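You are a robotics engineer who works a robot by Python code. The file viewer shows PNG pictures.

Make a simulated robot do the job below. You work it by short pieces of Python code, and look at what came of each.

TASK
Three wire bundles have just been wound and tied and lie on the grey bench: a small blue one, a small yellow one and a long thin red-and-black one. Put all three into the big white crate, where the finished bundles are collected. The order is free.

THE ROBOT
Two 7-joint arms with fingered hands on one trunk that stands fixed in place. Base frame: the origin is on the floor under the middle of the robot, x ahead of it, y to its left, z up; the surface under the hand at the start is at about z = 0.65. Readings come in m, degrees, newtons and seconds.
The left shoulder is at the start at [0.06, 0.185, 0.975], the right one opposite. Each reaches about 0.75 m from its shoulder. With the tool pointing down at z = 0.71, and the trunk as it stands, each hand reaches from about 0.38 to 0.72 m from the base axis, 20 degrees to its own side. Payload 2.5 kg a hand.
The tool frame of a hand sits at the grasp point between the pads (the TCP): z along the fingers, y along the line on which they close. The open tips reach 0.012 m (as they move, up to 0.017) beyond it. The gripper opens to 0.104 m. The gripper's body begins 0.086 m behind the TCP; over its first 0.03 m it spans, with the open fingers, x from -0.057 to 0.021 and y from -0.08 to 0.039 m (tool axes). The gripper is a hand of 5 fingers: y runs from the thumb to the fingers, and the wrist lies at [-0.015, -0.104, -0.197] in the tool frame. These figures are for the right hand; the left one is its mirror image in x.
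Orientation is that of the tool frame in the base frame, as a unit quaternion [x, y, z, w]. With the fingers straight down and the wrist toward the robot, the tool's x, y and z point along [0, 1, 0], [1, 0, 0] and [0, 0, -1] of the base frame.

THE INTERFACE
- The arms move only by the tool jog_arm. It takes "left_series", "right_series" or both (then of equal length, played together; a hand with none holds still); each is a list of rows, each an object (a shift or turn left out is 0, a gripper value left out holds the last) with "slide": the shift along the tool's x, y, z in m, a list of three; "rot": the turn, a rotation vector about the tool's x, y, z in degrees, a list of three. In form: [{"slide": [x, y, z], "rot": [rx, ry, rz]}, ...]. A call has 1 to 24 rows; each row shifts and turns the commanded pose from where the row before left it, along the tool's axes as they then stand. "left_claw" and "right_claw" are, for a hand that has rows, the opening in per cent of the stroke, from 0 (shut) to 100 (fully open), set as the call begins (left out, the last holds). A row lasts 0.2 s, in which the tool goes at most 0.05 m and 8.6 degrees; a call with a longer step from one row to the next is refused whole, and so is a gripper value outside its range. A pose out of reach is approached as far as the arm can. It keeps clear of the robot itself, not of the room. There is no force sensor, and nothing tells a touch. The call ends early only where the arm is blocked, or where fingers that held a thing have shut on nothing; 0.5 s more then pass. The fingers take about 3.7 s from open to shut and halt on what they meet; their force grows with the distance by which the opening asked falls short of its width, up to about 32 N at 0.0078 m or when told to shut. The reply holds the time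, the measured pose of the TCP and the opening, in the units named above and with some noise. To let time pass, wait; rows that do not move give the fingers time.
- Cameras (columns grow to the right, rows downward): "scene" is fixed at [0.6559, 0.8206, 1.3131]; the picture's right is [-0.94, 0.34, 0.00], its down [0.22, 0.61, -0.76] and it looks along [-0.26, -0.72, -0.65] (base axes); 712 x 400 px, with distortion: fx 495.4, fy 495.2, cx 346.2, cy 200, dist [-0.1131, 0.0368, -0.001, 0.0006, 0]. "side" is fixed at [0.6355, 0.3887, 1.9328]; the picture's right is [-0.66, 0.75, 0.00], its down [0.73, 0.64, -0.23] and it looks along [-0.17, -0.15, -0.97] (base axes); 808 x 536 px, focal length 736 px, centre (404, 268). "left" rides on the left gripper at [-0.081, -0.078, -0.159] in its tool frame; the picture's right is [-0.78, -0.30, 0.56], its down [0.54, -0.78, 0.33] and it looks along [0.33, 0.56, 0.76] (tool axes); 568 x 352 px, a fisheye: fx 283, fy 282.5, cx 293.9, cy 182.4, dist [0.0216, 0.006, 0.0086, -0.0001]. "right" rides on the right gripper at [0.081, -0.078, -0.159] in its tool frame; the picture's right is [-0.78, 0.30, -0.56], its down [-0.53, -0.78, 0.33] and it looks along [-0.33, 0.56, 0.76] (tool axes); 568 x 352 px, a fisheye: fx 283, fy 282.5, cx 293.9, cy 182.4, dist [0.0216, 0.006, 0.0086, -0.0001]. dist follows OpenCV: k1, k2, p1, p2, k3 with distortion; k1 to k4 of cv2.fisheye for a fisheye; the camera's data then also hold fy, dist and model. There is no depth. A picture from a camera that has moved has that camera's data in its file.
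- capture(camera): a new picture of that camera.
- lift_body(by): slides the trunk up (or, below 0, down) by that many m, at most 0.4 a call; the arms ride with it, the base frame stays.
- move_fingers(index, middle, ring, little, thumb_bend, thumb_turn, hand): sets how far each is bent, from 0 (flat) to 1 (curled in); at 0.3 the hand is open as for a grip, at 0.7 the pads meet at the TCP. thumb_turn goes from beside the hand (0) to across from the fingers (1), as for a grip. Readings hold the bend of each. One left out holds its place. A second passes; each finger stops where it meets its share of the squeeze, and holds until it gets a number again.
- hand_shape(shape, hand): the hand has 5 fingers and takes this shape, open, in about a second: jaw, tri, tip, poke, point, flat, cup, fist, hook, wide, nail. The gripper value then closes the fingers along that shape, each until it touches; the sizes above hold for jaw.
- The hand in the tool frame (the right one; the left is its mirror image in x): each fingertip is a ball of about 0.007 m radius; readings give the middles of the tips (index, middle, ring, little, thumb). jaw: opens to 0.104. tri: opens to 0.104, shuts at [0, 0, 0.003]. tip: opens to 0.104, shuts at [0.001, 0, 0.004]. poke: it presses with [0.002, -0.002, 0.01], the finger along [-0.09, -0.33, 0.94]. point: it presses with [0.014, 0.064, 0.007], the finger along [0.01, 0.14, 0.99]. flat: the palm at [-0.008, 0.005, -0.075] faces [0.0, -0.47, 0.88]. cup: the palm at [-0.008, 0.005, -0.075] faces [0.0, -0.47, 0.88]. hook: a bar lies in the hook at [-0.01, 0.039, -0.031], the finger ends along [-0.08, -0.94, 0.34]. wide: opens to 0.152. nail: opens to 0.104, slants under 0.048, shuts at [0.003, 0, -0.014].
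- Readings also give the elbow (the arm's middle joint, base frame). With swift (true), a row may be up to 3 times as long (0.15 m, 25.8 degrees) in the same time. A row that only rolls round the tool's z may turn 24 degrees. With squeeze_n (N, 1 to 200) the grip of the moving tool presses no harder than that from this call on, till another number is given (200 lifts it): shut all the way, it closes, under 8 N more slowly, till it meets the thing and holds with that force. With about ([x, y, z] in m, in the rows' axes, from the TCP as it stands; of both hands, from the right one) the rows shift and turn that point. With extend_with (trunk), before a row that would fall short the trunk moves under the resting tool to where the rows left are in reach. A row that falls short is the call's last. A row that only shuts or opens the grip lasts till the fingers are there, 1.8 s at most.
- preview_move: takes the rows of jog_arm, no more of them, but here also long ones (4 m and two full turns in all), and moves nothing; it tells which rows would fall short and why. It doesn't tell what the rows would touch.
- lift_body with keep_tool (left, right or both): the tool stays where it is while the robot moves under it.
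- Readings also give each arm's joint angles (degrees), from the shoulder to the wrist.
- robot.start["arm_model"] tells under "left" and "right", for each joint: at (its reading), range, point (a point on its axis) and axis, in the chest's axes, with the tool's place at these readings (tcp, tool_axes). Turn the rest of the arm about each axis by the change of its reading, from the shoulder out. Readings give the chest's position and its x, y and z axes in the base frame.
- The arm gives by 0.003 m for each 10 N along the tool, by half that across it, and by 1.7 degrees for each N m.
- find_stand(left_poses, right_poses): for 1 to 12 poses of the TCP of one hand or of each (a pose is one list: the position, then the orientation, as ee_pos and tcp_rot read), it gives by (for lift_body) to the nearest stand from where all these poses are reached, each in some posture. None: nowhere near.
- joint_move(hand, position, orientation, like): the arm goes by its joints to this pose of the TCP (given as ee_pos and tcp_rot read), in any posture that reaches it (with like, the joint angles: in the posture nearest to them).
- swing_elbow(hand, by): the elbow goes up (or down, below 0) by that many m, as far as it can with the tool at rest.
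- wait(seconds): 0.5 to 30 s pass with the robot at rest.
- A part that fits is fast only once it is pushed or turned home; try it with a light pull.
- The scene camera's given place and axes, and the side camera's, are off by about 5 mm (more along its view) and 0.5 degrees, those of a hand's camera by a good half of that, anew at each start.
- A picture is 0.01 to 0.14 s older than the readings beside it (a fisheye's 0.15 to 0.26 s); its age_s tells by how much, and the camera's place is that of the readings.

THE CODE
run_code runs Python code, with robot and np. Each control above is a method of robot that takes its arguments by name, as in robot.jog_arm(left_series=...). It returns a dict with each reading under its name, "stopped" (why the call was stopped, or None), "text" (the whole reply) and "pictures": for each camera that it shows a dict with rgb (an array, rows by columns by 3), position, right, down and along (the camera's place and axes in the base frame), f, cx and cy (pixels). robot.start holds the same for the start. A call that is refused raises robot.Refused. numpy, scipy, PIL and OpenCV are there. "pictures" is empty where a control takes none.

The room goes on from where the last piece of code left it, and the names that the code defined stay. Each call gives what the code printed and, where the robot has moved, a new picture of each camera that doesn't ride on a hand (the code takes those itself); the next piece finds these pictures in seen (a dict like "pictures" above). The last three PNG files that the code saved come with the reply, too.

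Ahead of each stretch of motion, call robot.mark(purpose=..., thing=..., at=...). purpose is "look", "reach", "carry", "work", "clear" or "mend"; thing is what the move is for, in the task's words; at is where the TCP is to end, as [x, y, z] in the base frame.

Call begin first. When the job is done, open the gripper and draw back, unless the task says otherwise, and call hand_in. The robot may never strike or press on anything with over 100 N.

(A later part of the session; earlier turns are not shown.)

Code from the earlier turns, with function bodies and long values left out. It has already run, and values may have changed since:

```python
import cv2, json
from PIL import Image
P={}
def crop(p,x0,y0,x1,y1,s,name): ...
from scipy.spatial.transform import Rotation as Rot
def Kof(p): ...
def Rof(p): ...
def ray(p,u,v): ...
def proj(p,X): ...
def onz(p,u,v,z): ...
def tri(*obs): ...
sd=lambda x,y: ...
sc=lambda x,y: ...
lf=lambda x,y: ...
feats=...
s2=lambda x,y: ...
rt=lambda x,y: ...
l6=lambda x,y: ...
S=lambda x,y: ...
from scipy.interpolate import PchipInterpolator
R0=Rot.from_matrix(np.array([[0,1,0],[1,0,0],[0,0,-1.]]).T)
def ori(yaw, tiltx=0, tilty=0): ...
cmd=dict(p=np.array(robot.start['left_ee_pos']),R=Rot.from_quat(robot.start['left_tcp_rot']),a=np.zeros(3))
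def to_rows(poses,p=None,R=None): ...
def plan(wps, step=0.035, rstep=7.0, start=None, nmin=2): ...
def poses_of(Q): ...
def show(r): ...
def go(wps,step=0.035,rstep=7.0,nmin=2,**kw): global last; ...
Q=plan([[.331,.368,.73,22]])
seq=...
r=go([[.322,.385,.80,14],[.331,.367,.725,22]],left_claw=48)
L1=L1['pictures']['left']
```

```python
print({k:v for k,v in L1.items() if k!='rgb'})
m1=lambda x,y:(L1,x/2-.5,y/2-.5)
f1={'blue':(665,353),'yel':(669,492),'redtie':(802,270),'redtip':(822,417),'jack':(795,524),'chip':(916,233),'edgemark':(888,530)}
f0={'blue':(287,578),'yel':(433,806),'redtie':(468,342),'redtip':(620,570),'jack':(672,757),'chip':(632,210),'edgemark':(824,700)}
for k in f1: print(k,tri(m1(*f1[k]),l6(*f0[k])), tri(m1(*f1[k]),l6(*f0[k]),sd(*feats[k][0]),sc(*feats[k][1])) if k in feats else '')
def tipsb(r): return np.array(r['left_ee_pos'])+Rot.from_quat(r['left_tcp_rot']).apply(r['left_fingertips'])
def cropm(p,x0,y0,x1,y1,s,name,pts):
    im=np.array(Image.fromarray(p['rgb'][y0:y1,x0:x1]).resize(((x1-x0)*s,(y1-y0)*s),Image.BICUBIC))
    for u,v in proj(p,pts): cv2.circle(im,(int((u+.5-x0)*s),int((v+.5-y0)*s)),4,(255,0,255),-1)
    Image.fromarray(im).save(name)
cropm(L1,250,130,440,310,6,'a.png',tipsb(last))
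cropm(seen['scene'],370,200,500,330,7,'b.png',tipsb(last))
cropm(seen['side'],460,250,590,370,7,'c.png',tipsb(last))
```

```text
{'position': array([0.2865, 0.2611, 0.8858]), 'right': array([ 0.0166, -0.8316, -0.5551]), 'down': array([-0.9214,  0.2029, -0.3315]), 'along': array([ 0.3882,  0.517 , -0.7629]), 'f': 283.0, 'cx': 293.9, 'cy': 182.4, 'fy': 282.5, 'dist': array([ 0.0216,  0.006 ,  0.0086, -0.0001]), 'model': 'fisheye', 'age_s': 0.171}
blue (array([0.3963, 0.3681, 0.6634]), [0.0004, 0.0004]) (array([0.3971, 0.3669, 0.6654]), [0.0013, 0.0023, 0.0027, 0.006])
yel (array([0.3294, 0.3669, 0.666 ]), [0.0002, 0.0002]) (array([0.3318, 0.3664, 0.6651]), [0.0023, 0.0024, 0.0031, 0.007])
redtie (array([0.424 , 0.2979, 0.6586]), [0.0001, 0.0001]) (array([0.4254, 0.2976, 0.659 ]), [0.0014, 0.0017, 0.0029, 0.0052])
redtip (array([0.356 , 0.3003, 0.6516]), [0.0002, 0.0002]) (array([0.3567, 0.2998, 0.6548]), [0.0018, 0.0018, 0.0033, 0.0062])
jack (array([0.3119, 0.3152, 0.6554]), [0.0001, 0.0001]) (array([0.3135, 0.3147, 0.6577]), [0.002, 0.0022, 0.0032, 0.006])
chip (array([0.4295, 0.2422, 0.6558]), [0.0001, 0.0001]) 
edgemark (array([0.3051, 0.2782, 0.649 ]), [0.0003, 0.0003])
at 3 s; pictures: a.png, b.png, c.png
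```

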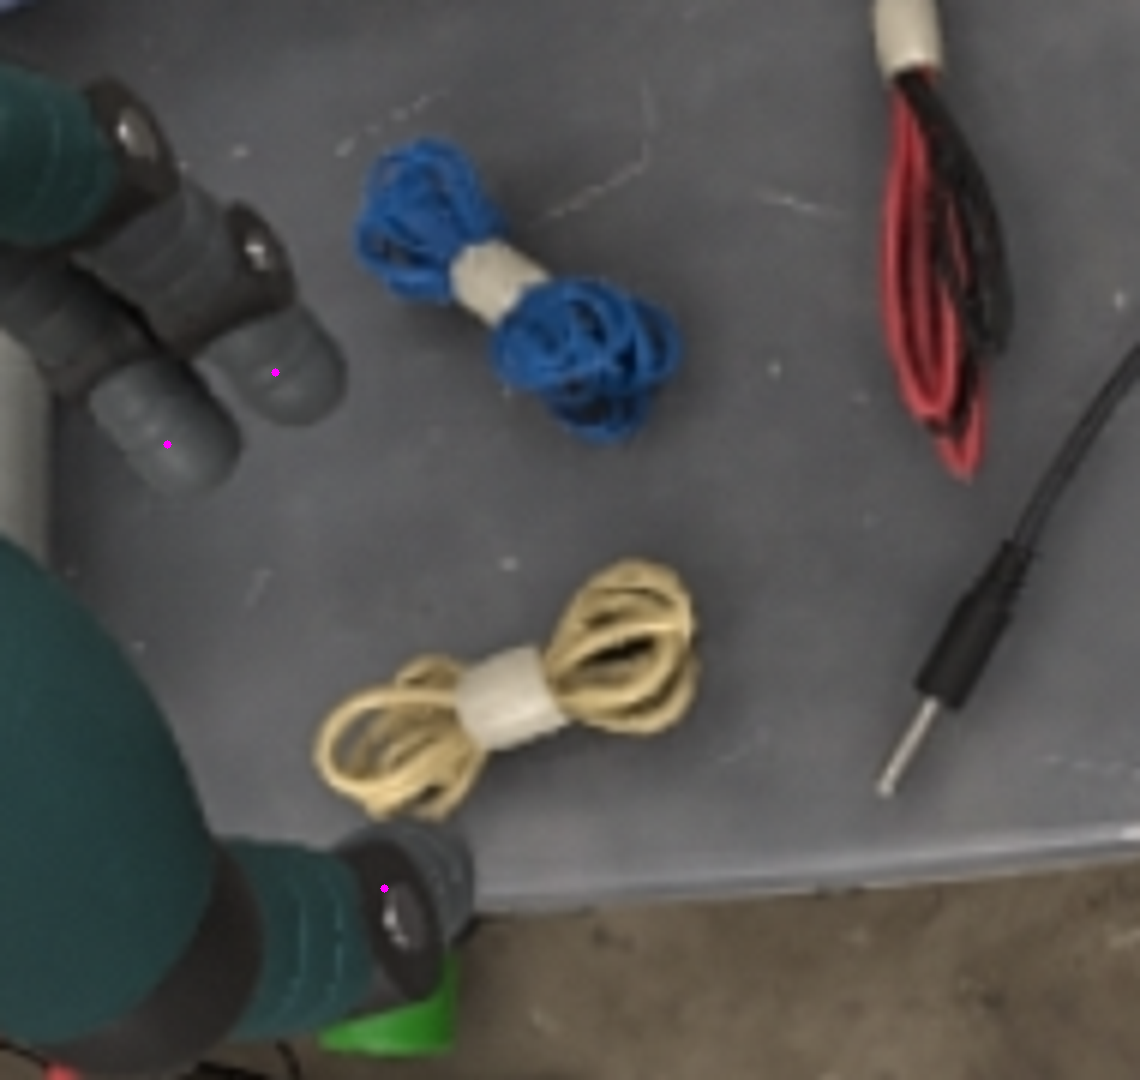

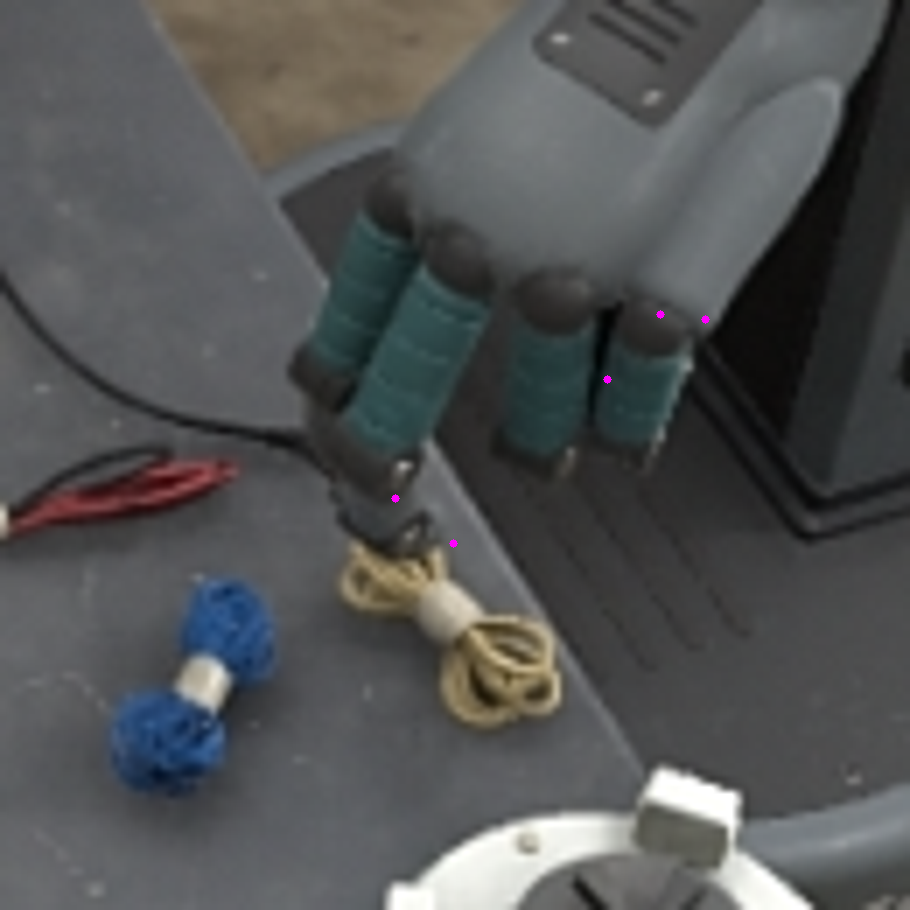

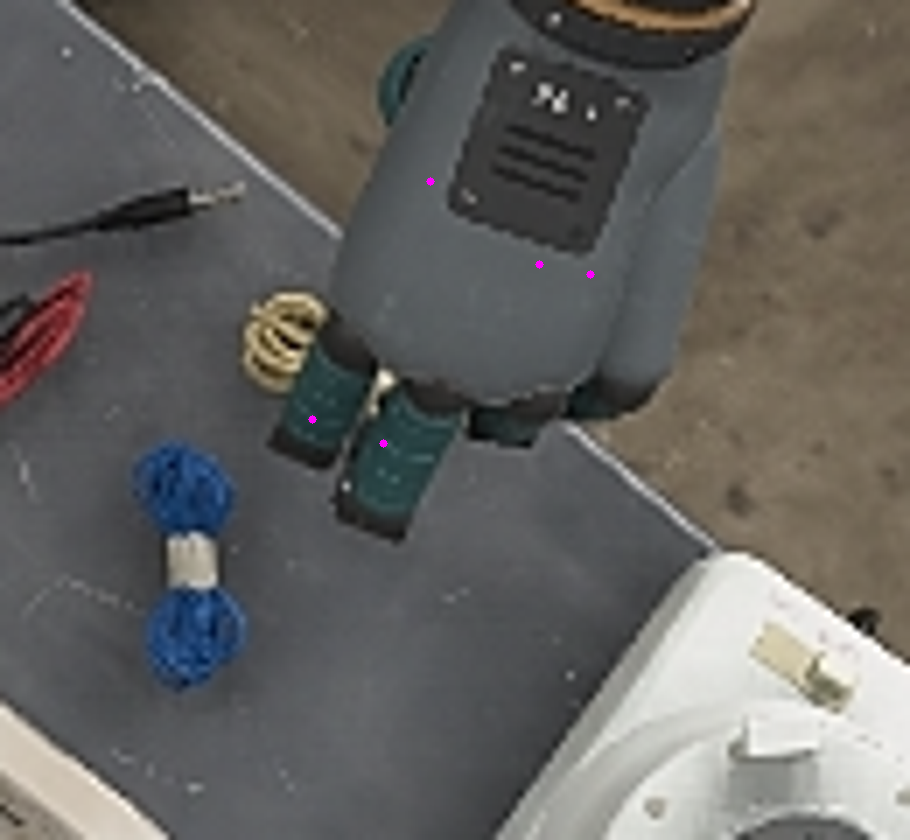

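```python
r=go([[.331,.367,.664,22]],step=0.02,left_claw=42)
L2=robot.capture(camera='left')['pictures']['left']
def grip(v,n=1,**kw):
    global last
    last=robot.jog_arm(left_series=[{}]*n,left_claw=v,**kw); show(last); return last
r=grip(0,squeeze_n=10)
L3=robot.capture(camera='left')['pictures']['left']
crop(L2,230,130,420,310,5,'a.png');crop(L3,230,130,420,310,5,'b.png')
```

```text
5 rows; err [-0.0031 -0.0018  0.002 ] [ 0.19   -0.1282 -0.0159]
stopped None
time 4.7
left_ee_pos [0.3279, 0.3652, 0.666]
left_tcp_rot [0.559, 0.829, -0.002, 0.0]
left_gripper_width 0.044
left_bend [0.53, 0.53, 0.95, 0.96, 0.52, 1.0]
left_fingertips [[-0.0093, 0.0292, 0.0041], [0.0087, 0.029, 0.0044], [0.0252, -0.007, -0.0552], [0.0361, -0.007, -0.0617], [-0.0002, -0.0292, 0.0032]]
left_joint angles [-30.4, 42.6, 27.8, 132.1, 31.7, -76.1, 33.5]
left_elbow [-0.0231, 0.3743, 0.8012]
chest position [0.0025, 0.0019, 0.9759]
stopped None
time 6.8
left_ee_pos [0.3284, 0.3649, 0.6663]
left_tcp_rot [0.559, 0.829, -0.001, 0.0]
left_gripper_width 0.0123
left_bend [0.68, 0.69, 0.98, 0.99, 0.63, 1.0]
left_fingertips [[-0.0085, 0.0094, 0.004], [0.0093, 0.0088, 0.0032], [0.0255, -0.0069, -0.0598], [0.0367, -0.0084, -0.0662], [-0.0001, -0.0157, 0.0035]]
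left_joint angles [-30.2, 42.7, 27.7, 132.1, 31.6, -76.2, 33.6]
left_elbow [-0.0179, 0.3736, 0.7997]
chest position [0.0025, 0.0019, 0.9759]
at 7 s; pictures: scene, side, a.png, b.png
```

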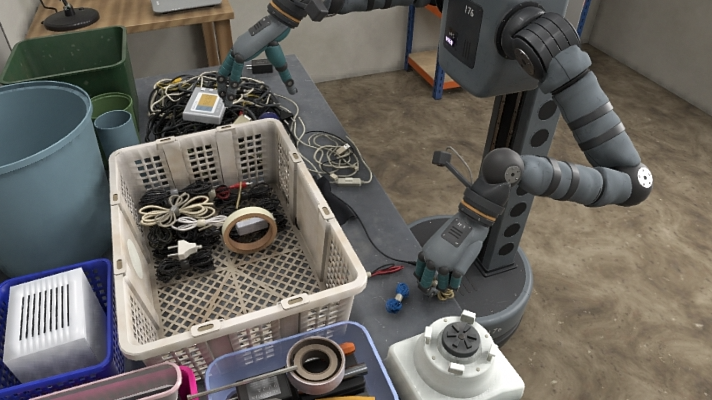

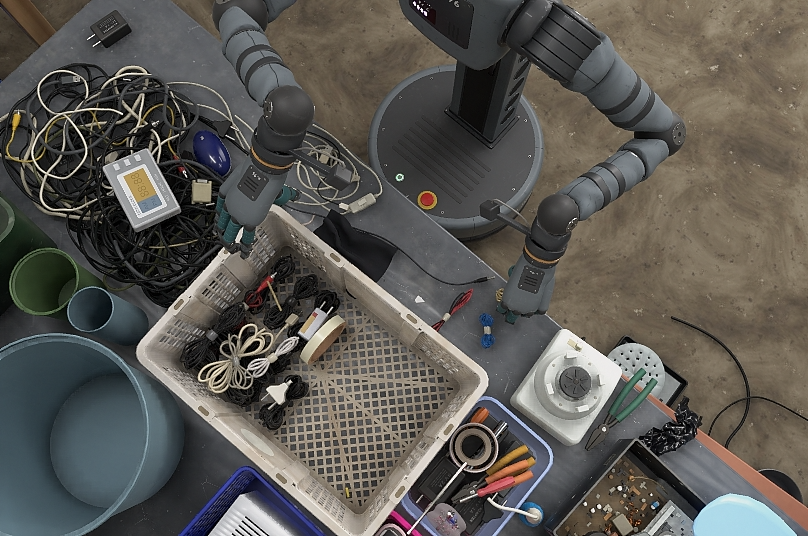

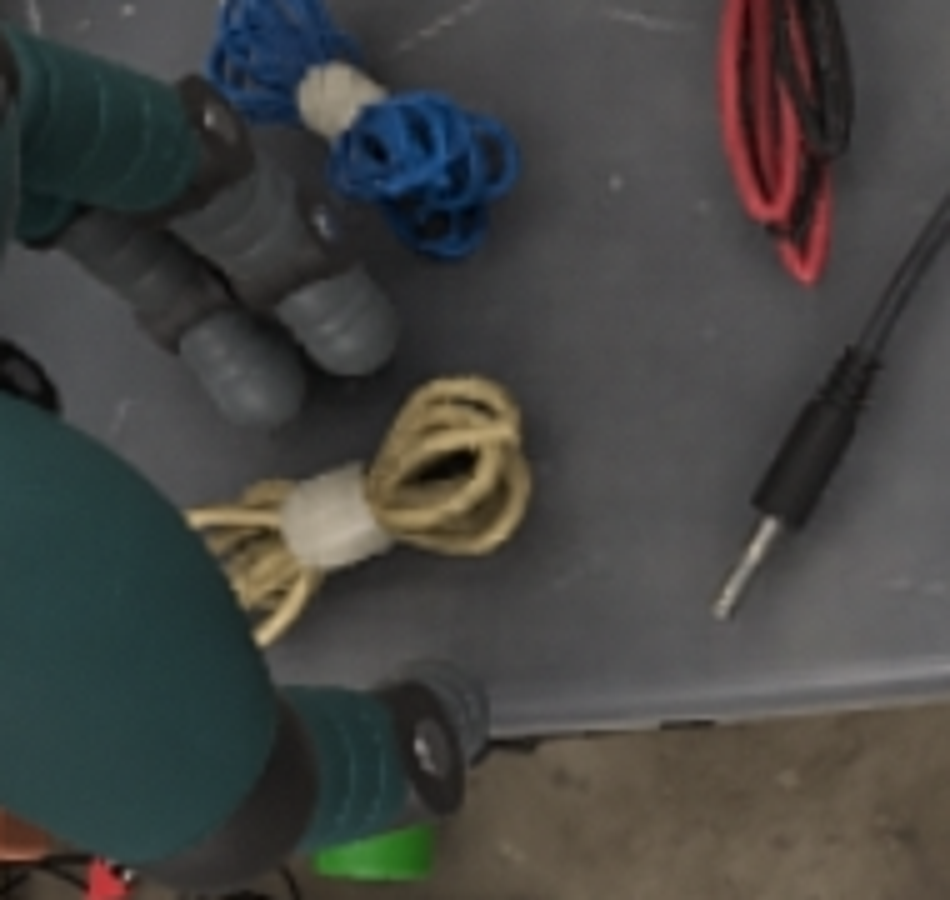

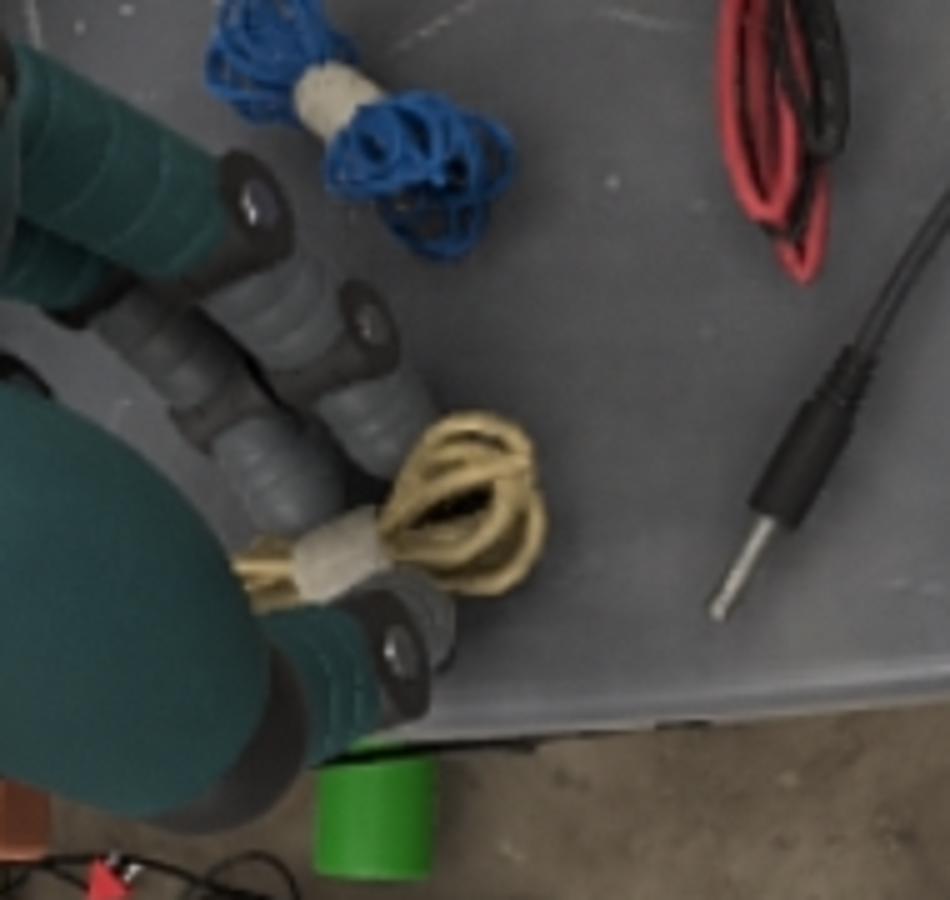

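```python
robot.mark(purpose='carry',thing='small yellow wire bundle',at=[.66,.325,.678])
r=go([[.338,.362,.76,20],[.39,.35,.845,14],[.50,.335,.865,6],[.62,.327,.845,0],[.655,.325,.80,0]],step=0.04)
L4=robot.capture(camera='left')['pictures']['left']
crop(L4,0,0,568,352,2,'a.png')
```

```text
14 rows; err [-0.0018 -0.0014  0.0028] [-0.081   0.2431  0.    ]
stopped None
time 10.7
left_ee_pos [0.6532, 0.3236, 0.8028]
left_tcp_rot [0.707, 0.707, 0.002, -0.001]
left_gripper_width 0.012
left_bend [0.68, 0.69, 1.0, 1.0, 0.63, 1.0]
left_fingertips [[-0.0085, 0.0094, 0.004], [0.0093, 0.0088, 0.0032], [0.0258, -0.0041, -0.0659], [0.037, -0.0059, -0.0703], [0.0004, -0.0151, 0.0021]]
left_joint angles [76.8, 29.0, -33.8, 39.4, 44.3, -71.4, -4.1]
left_elbow [0.2991, 0.3035, 0.935]
chest position [0.0043, 0.001, 0.9746]
at 11 s; pictures: scene, side, a.png
```

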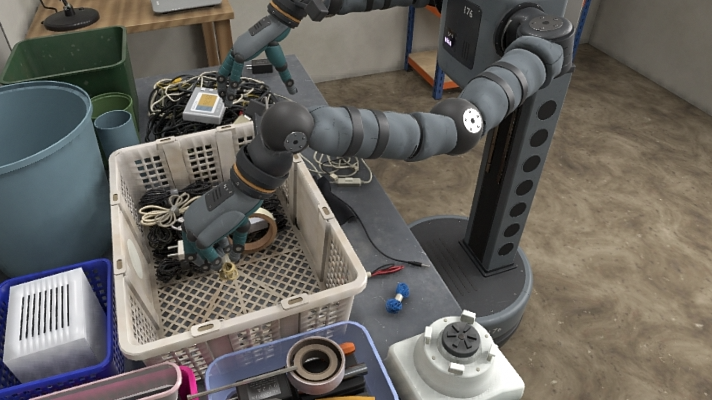

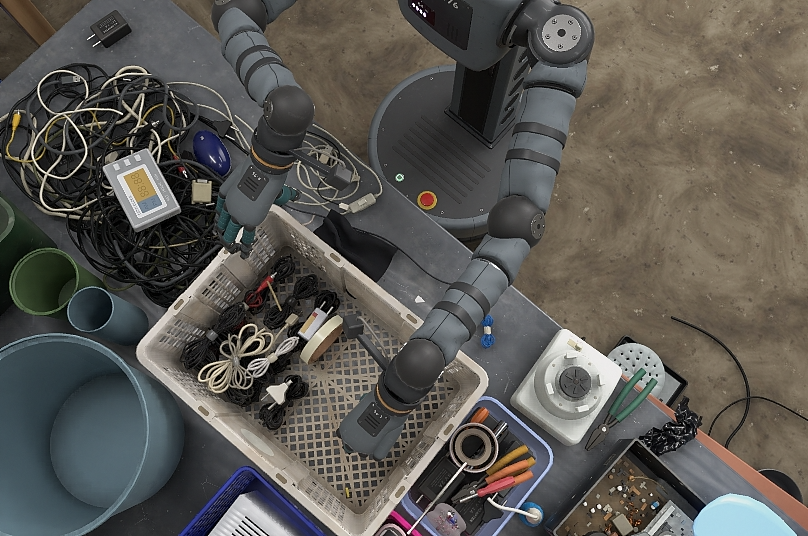

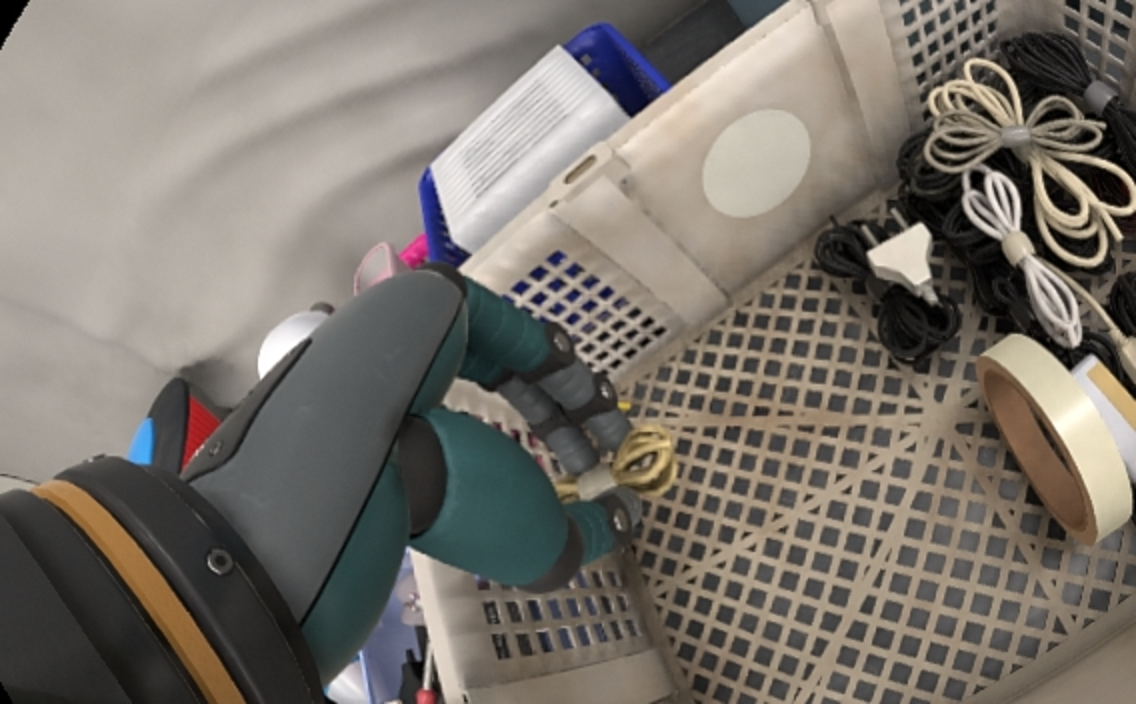

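```python
m4=lambda x,y:(L4,x/2-.5,y/2-.5)
print('hub',tri(m4(940,413),rt(255,257),s2(447,458)))
print('yellow bit',tri(m4(625,406),rt(205,67),s2(494,684)))
print('tape',tri(m4(1005,336),rt(303,230),s2(410,420)))
for t in ([.66,.325,.672,0],[.655,.325,.672,0]):
    print(robot.preview_move(left_series=to_rows(poses_of(plan([t],0.03))))['text'])
```

```text
hub (array([0.6428, 0.2086, 0.6591]), [0.0078, 0.0057, 0.0045])
yellow bit (array([0.7553, 0.3669, 0.6591]), [0.0043, 0.0032, 0.0013])
tape (array([0.6386, 0.1765, 0.7337]), [0.0057, 0.0043, 0.0045])
every row is in reach
left fingertips at the last pose, as now bent (base frame): [[0.668, 0.315, 0.67], [0.667, 0.332, 0.671], [0.654, 0.348, 0.74], [0.652, 0.36, 0.745], [0.642, 0.323, 0.672]]
every row is in reach
left fingertips at the last pose, as now bent (base frame): [[0.663, 0.315, 0.67], [0.662, 0.332, 0.671], [0.649, 0.348, 0.74], [0.647, 0.36, 0.745], [0.637, 0.323, 0.672]]
at 11 s; pictures: scene, side
```

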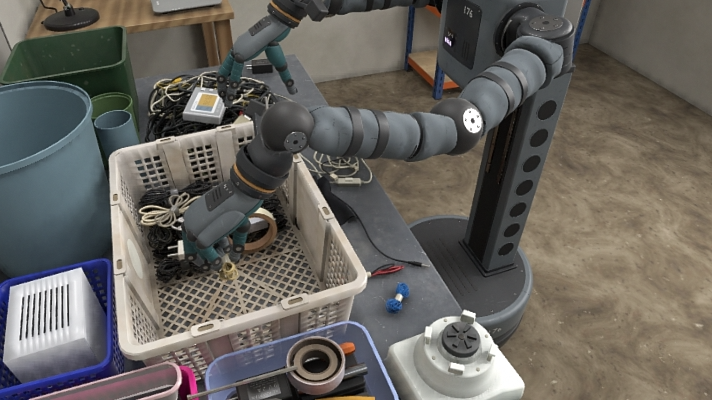

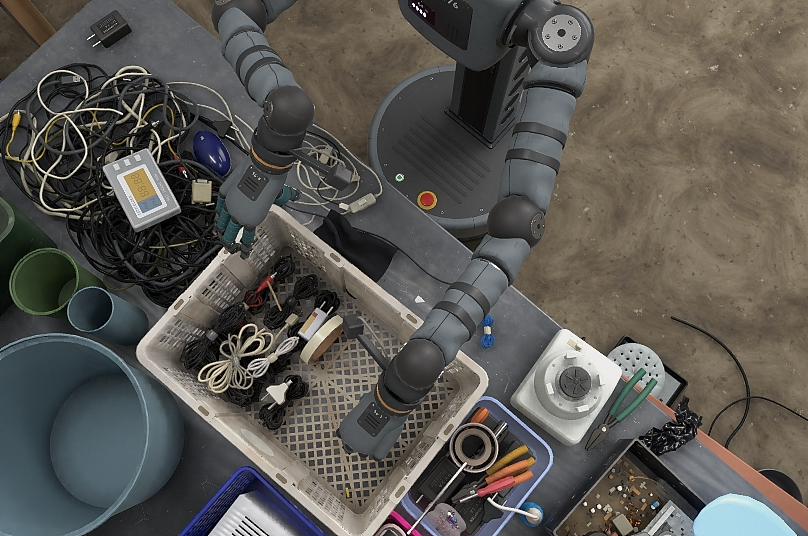

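```python
r=go([[.662,.327,.672,0]],step=0.03)
assert r['stopped'] is None and r['left_ee_pos'][2]<.68
robot.mark(purpose='clear',thing='small yellow wire bundle',at=[.63,.33,.84])
r=grip(42)
L5=robot.capture(camera='left')['pictures']['left']
crop(L5,0,0,568,352,2,'a.png')
a5=lambda p,x,y:(p,230+x/5-.5,130+y/5-.5)
a6=lambda x,y:(L1,250+x/6-.5,130+y/6-.5)
print('blue tie',tri(a5(L2,343,100),a6(500,283),l6(287,578)))
print('blue lobes',tri(a5(L2,425,172),a6(588,355),l6(368,595)),tri(a6(428,220),l6(220,558)))
print('yel tie',tri(a5(L2,335,517),a6(510,698),l6(433,806)))
print('speck',tri(a5(L2,615,183),a6(775,368),l6(476,562)))
print('jack',tri(a5(L2,720,612),a6(884,792),l6(672,757)))
```

```text
6 rows; err [-0.0001 -0.0011  0.0013] [-0.162  0.162 -0.081]
stopped None
time 13.2
left_ee_pos [0.6619, 0.3259, 0.6733]
left_tcp_rot [0.707, 0.708, 0.002, 0.0]
left_gripper_width 0.012
left_bend [0.68, 0.69, 1.0, 1.0, 0.63, 1.0]
left_fingertips [[-0.0085, 0.0094, 0.004], [0.0093, 0.0088, 0.0032], [0.0258, -0.0041, -0.0659], [0.037, -0.0059, -0.0703], [0.0004, -0.0151, 0.0021]]
left_joint angles [72.4, 20.7, -31.1, 14.4, 46.0, -48.9, -17.1]
left_elbow [0.3089, 0.2716, 0.9157]
chest position [0.0044, 0.0009, 0.9745]
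stopped None
time 15.0
left_ee_pos [0.6622, 0.3262, 0.675]
left_tcp_rot [0.707, 0.708, 0.001, -0.001]
left_gripper_width 0.0446
left_bend [0.53, 0.54, 0.95, 0.97, 0.52, 1.0]
left_fingertips [[-0.0074, 0.029, 0.0042], [0.0093, 0.0286, 0.0044], [0.0259, -0.0068, -0.0549], [0.0365, -0.0079, -0.0632], [0.0, -0.03, 0.0028]]
left_joint angles [72.3, 20.8, -31.1, 14.4, 46.0, -48.9, -17.1]
left_elbow [0.3074, 0.2718, 0.9148]
chest position [0.0044, 0.0009, 0.9745]
blue tie (array([0.397 , 0.3681, 0.661 ]), [0.0003, 0.0003, 0.0001])
blue lobes (array([0.382 , 0.3542, 0.6596]), [0.0006, 0.0003, 0.0005]) (array([0.4093, 0.3792, 0.6648]), [0.0, 0.0])
yel tie (array([0.3295, 0.367 , 0.6639]), [0.0005, 0.0005, 0.0002])
speck (array([0.3776, 0.3276, 0.6499]), [0.0008, 0.0002, 0.0008])
jack (array([0.3121, 0.3152, 0.6547]), [0.0003, 0.0004, 0.0])
at 15 s; pictures: scene, side, a.png
```

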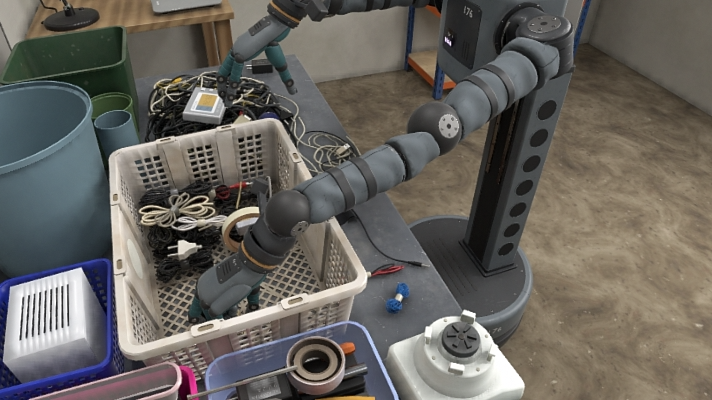

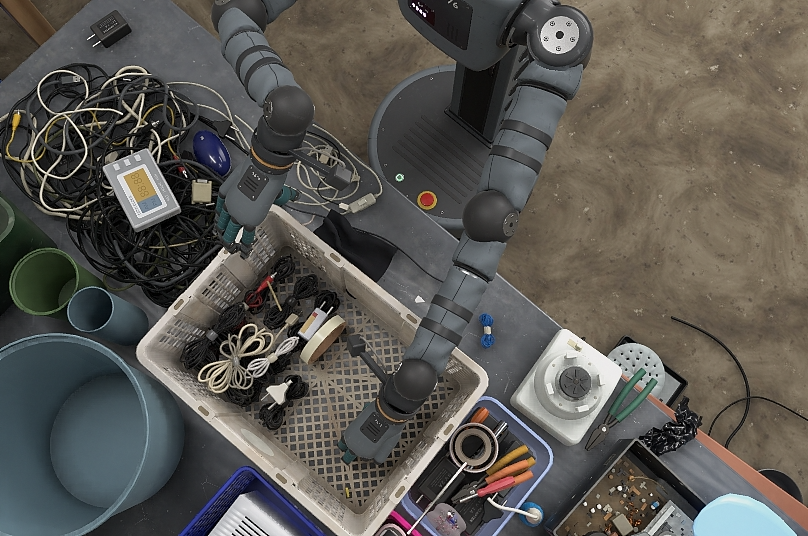

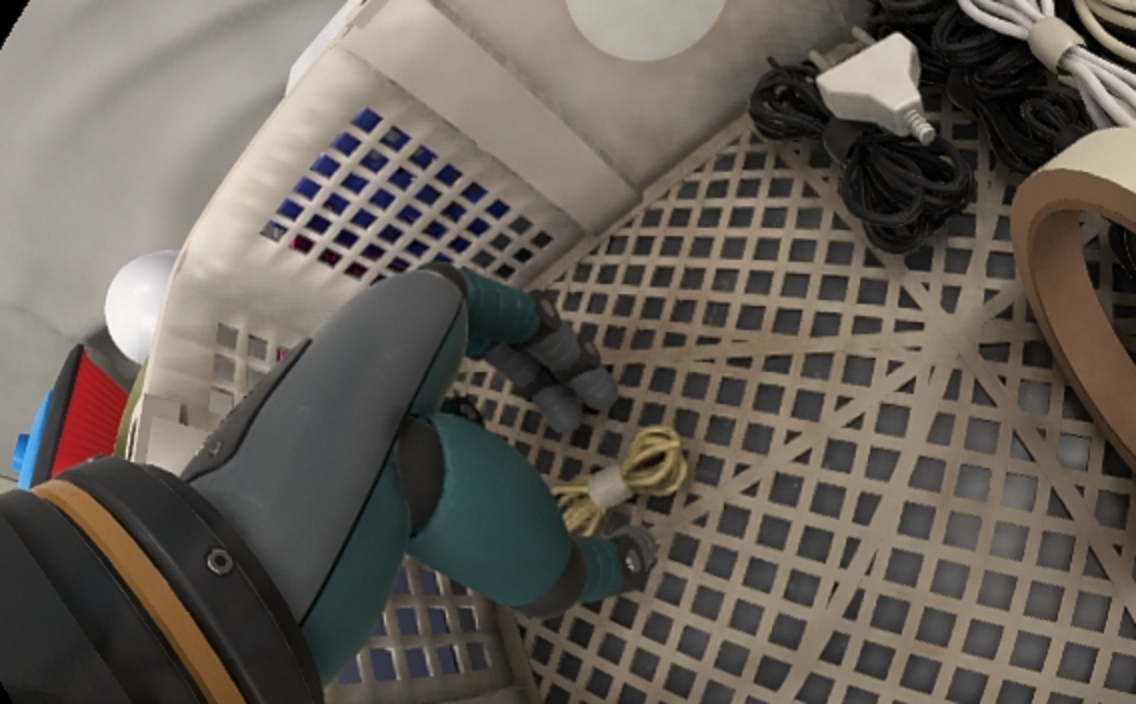

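```python
robot.mark(purpose='reach',thing='small blue wire bundle',at=[.397,.368,.664])
W=[[.655,.327,.74,0],[.62,.332,.835,-6],[.51,.348,.86,-24],[.405,.364,.835,-40],[.388,.368,.77,-46],[.396,.369,.705,-47]]
print(robot.preview_move(left_series=to_rows(poses_of(plan(W,0.04))))['text'])
r=go(W,step=0.04)
L6=robot.capture(camera='left')['pictures']['left']
crop(L6,0,0,568,352,2,'a.png')
cropm(L6,230,130,420,310,5,'b.png',[[.397,.368,.661],[.382,.354,.66],[.409,.379,.663]])
```

```text
every row is in reach
left fingertips at the last pose, as now bent (base frame): [[0.408, 0.34, 0.703], [0.419, 0.353, 0.703], [0.407, 0.389, 0.762], [0.415, 0.397, 0.77], [0.373, 0.389, 0.704]]
15 rows; err [-0.003  -0.0007  0.0019] [-0.1712 -0.1906 -0.1773]
stopped None
time 19.2
left_ee_pos [0.393, 0.3683, 0.7069]
left_tcp_rot [0.93, 0.368, -0.001, 0.002]
left_gripper_width 0.0446
left_bend [0.53, 0.54, 0.95, 0.96, 0.52, 1.0]
left_fingertips [[-0.0074, 0.029, 0.0042], [0.0094, 0.0289, 0.004], [0.0259, -0.0068, -0.0549], [0.0353, -0.0089, -0.0626], [0.0, -0.03, 0.0028]]
left_joint angles [2.7, 57.3, 15.7, 94.4, 85.4, -83.8, -48.7]
left_elbow [0.0862, 0.4158, 0.8351]
chest position [0.0038, 0.0011, 0.9757]
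at 19 s; pictures: scene, side, a.png, b.png
```

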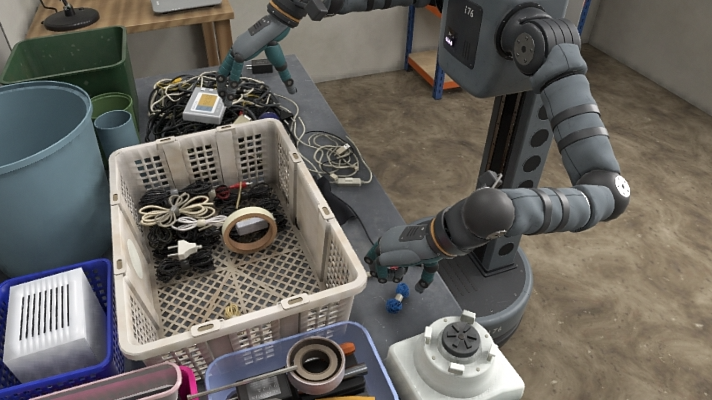

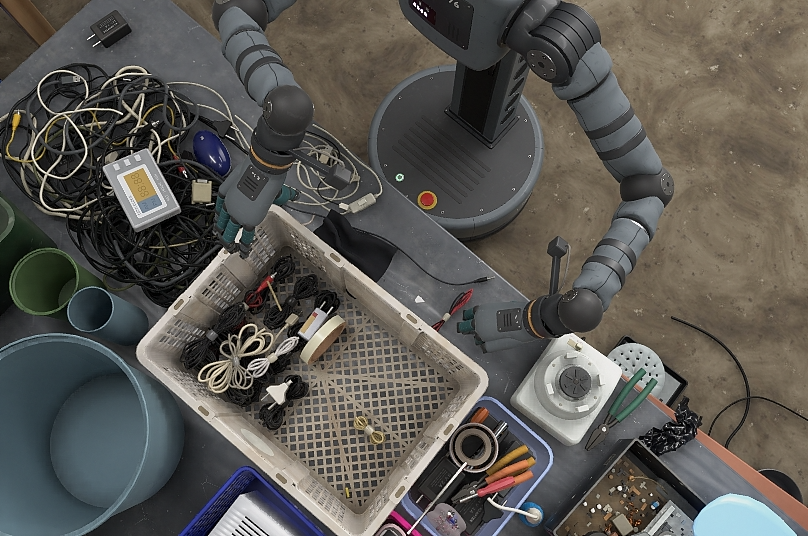

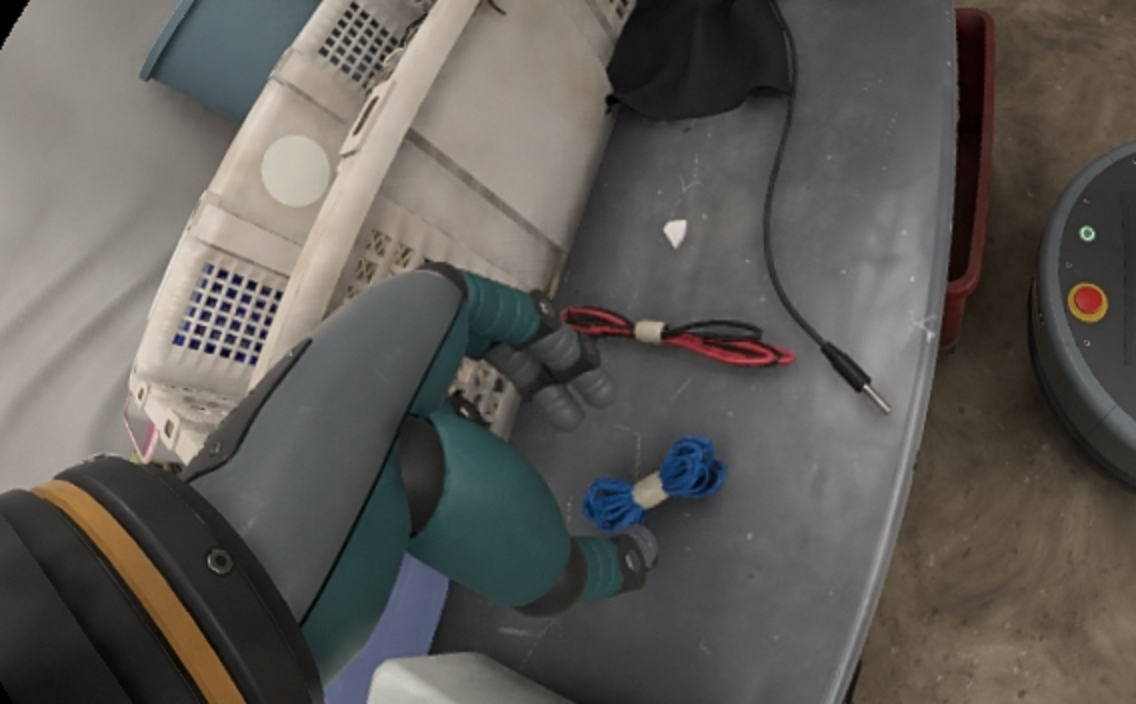

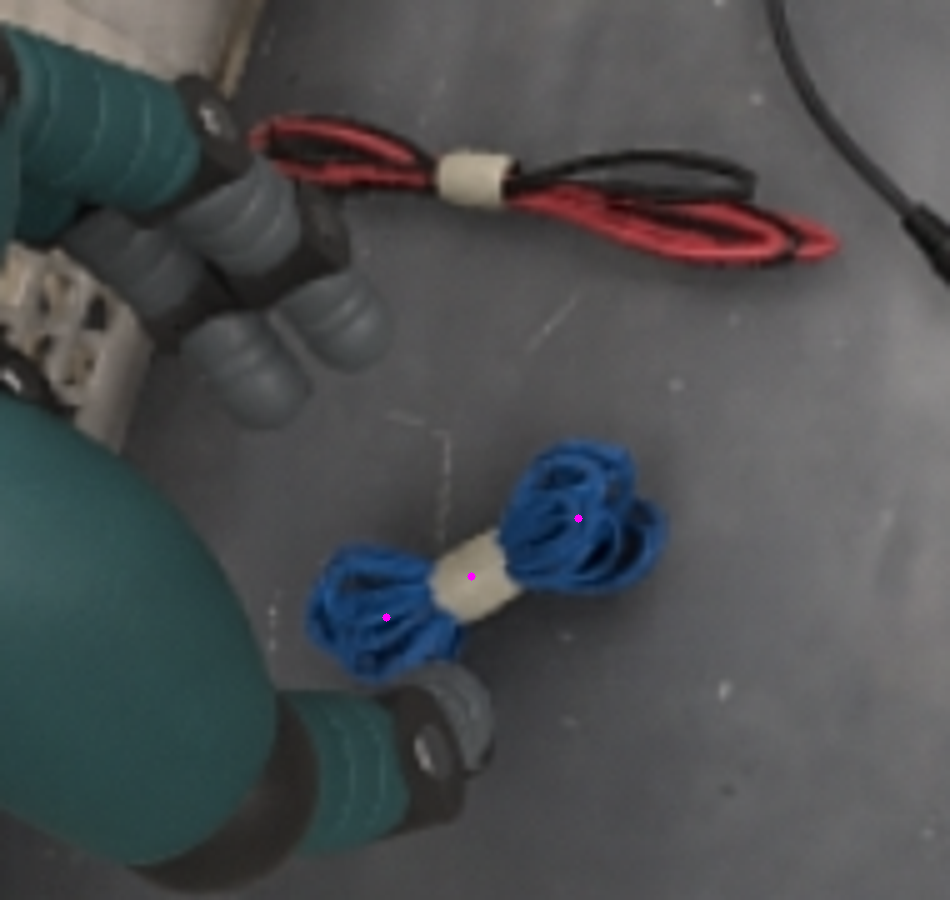

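```python
r=go([[.400,.369,.662,-47]],step=0.02)
r=grip(0,squeeze_n=10)
L7=robot.capture(camera='left')['pictures']['left']
crop(L7,230,110,420,290,5,'a.png')
crop(L7,0,0,568,352,2,'b.png')
```

```text
4 rows; err [-0.0027 -0.0021  0.0005] [-0.1711 -0.1905 -0.2838]
stopped None
time 20.2
left_ee_pos [0.3973, 0.3669, 0.6625]
left_tcp_rot [0.93, 0.369, -0.001, 0.002]
left_gripper_width 0.0446
left_bend [0.53, 0.54, 0.95, 0.96, 0.52, 1.0]
left_fingertips [[-0.0074, 0.029, 0.0042], [0.0094, 0.0289, 0.004], [0.0259, -0.0068, -0.0549], [0.0353, -0.0089, -0.0626], [0.0, -0.03, 0.0028]]
left_joint angles [2.3, 53.7, 12.2, 90.2, 82.6, -79.6, -53.5]
left_elbow [0.0861, 0.4047, 0.8193]
chest position [0.0038, 0.0011, 0.9757]
stopped None
time 22.5
left_ee_pos [0.3973, 0.3671, 0.663]
left_tcp_rot [0.93, 0.369, 0.0, 0.002]
left_gripper_width 0.0079
left_bend [0.67, 0.69, 0.98, 1.0, 0.64, 1.0]
left_fingertips [[-0.009, 0.0099, 0.004], [0.0073, 0.0079, 0.0039], [0.0254, -0.007, -0.0608], [0.0368, -0.0072, -0.0669], [-0.001, -0.0147, 0.0029]]
left_joint angles [2.3, 53.7, 12.4, 90.2, 82.6, -79.6, -53.5]
left_elbow [0.0861, 0.4047, 0.8193]
chest position [0.0037, 0.001, 0.9758]
at 23 s; pictures: scene, side, a.png, b.png
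```

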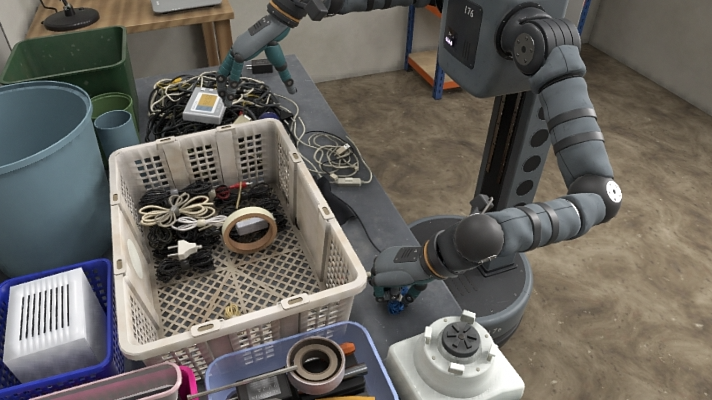

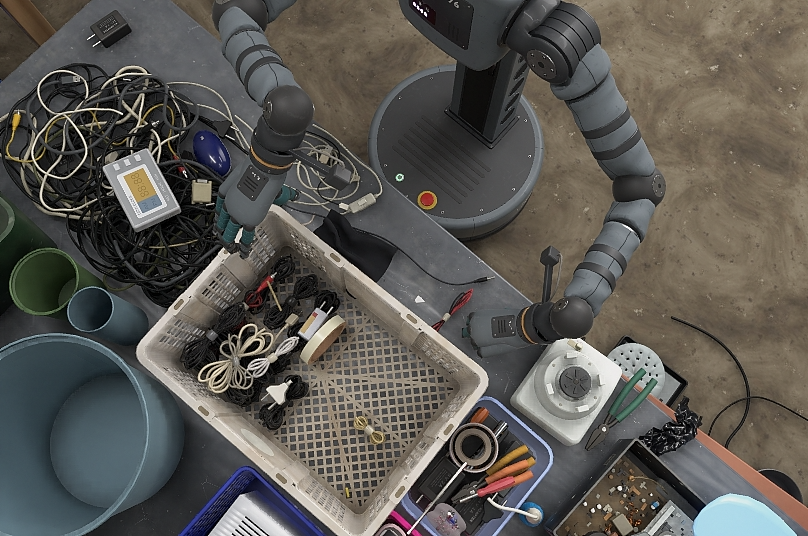

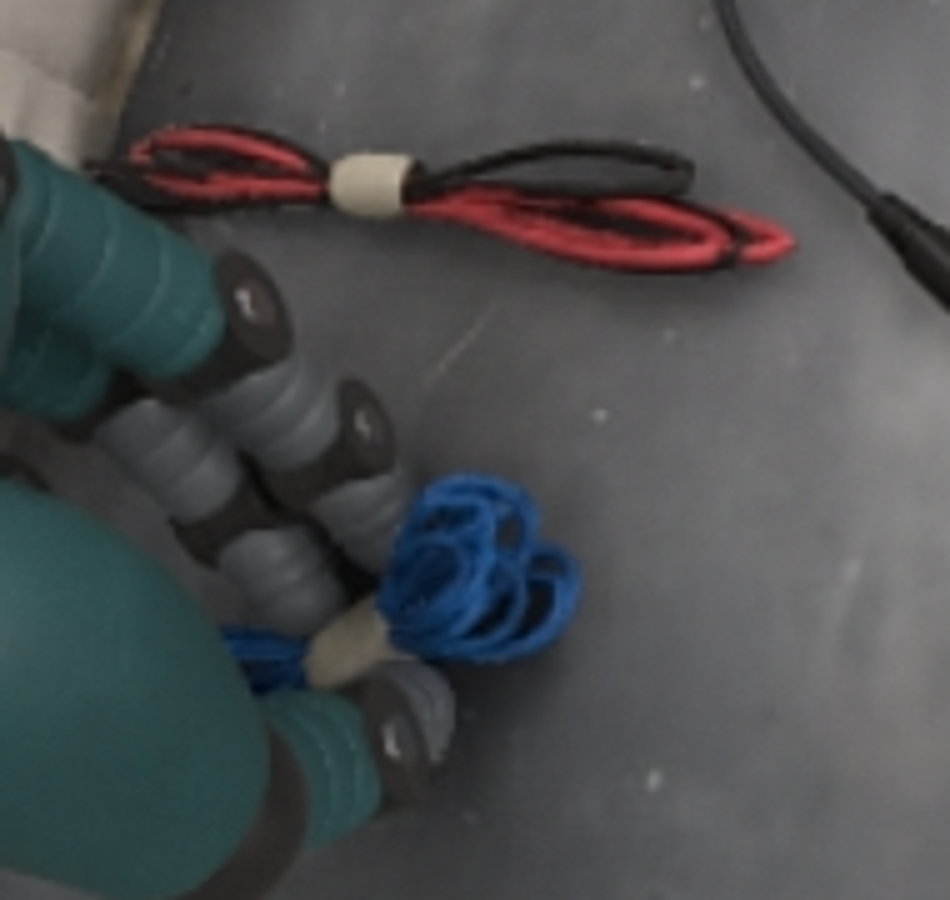

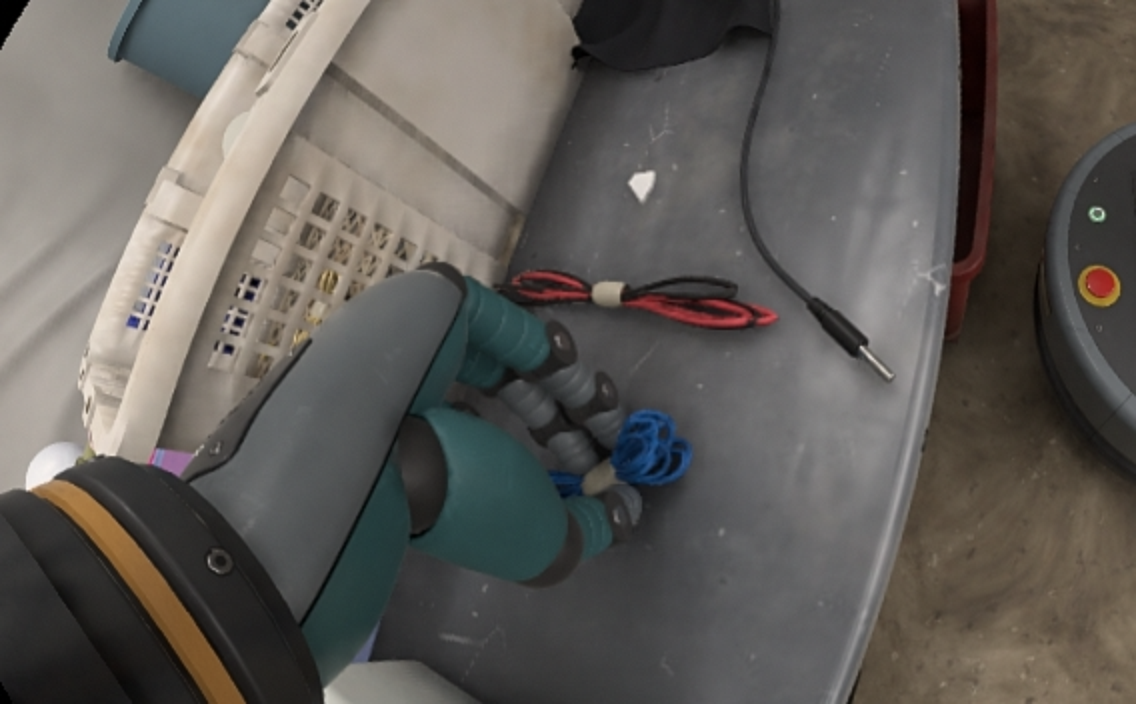

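```python
robot.mark(purpose='carry',thing='small blue wire bundle',at=[.657,.26,.671])
W=[[.390,.367,.76,-45],[.408,.355,.835,-39],[.51,.315,.863,-26],[.615,.275,.84,-14],[.652,.262,.76,-10],[.657,.26,.670,-10]]
print(robot.preview_move(left_series=to_rows(poses_of(plan(W,0.038))))['text'])
r=go(W,step=0.038)
L8=robot.capture(camera='left')['pictures']['left']
crop(L8,0,0,568,352,2,'a.png')
b7=lambda x,y:(L7,230+x/5-.5,110+y/5-.5)
print('red tie',tri(b7(372,186),a5(L6,473,179),m1(802,270),l6(468,342)))
print('red tip',tri(b7(793,243),a5(L6,838,243),a6(964,478),a5(L2,808,280)))
print('black loop end',tri(b7(692,178),a5(L6,753,183),a6(990,355),a5(L2,828,158)))
print('red loop end',tri(b7(728,245),a5(L6,790,243),a6(932,422),a5(L2,770,222)))
print('speck',tri(b7(600,414),a5(L6,677,385),a5(L2,615,183),a6(775,368)))
print('speck2',tri(b7(654,779),a5(L6,724,689),a6(508,563)))
m7=lambda x,y:(L7,x/2-.5,y/2-.5)
m6=lambda x,y:(L6,x/2-.5,y/2-.5)
print('crate foot',tri(m7(526,218),m6(566,254),m1(848,137)))
print('rib top',tri(m7(330,70),m6(408,134)))
for z in (.78,.79,.80): print(z,onz(*m7(245,200),z),onz(*m6(355,240),z),onz(*m1(540,60),z))
```

```text
every row is in reach
left fingertips at the last pose, as now bent (base frame): [[0.663, 0.247, 0.668], [0.664, 0.264, 0.668], [0.652, 0.284, 0.732], [0.654, 0.295, 0.739], [0.64, 0.261, 0.669]]
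17 rows; err [-0.0017 -0.0023  0.0018] [0.0878 0.0736 0.1395]
stopped None
time 27.0
left_ee_pos [0.6553, 0.2577, 0.6718]
left_tcp_rot [0.767, 0.642, 0.0, -0.001]
left_gripper_width 0.0065
left_bend [0.67, 0.69, 1.0, 1.0, 0.65, 1.0]
left_fingertips [[-0.009, 0.0099, 0.004], [0.008, 0.0064, 0.0037], [0.0242, -0.0036, -0.0656], [0.0373, -0.0052, -0.0708], [-0.0004, -0.0153, 0.0033]]
left_joint angles [63.5, 22.2, -34.3, 35.8, 47.3, -55.9, -12.3]
left_elbow [0.2967, 0.2752, 0.8764]
chest position [0.0046, 0.0001, 0.9753]
red tie (array([0.4254, 0.2981, 0.656 ]), [0.0005, 0.0003, 0.0003, 0.0007])
red tip (array([0.3542, 0.3001, 0.6536]), [0.0001, 0.0001, 0.0003, 0.0003])
black loop end (array([0.3693, 0.2937, 0.6582]), [0.0002, 0.0004, 0.0005, 0.0008])
red loop end (array([0.3613, 0.303 , 0.6582]), [0.0004, 0.0008, 0.0005, 0.0002])
speck (array([0.3771, 0.3275, 0.6501]), [0.0003, 0.0004, 0.0004, 0.0005])
speck2 (array([0.3533, 0.3734, 0.6511]), [0.0002, 0.0003, 0.0004])
crate foot (array([0.496 , 0.2588, 0.6548]), [0.0008, 0.0006, 0.0009])
rib top (array([0.4738, 0.2711, 0.7813]), [0.0001, 0.0001])
0.78 [0.4976 0.3212 0.78  ] [0.4772 0.3177 0.78  ] [0.4802 0.3592 0.78  ]
0.79 [0.4481 0.3322 0.79  ] [0.4541 0.3237 0.79  ] [0.4619 0.35   0.79  ]
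0.8 [0.3985 0.3432 0.8   ] [0.4309 0.3297 0.8   ] [0.4436 0.3407 0.8   ]
at 27 s; pictures: scene, side, a.png
```

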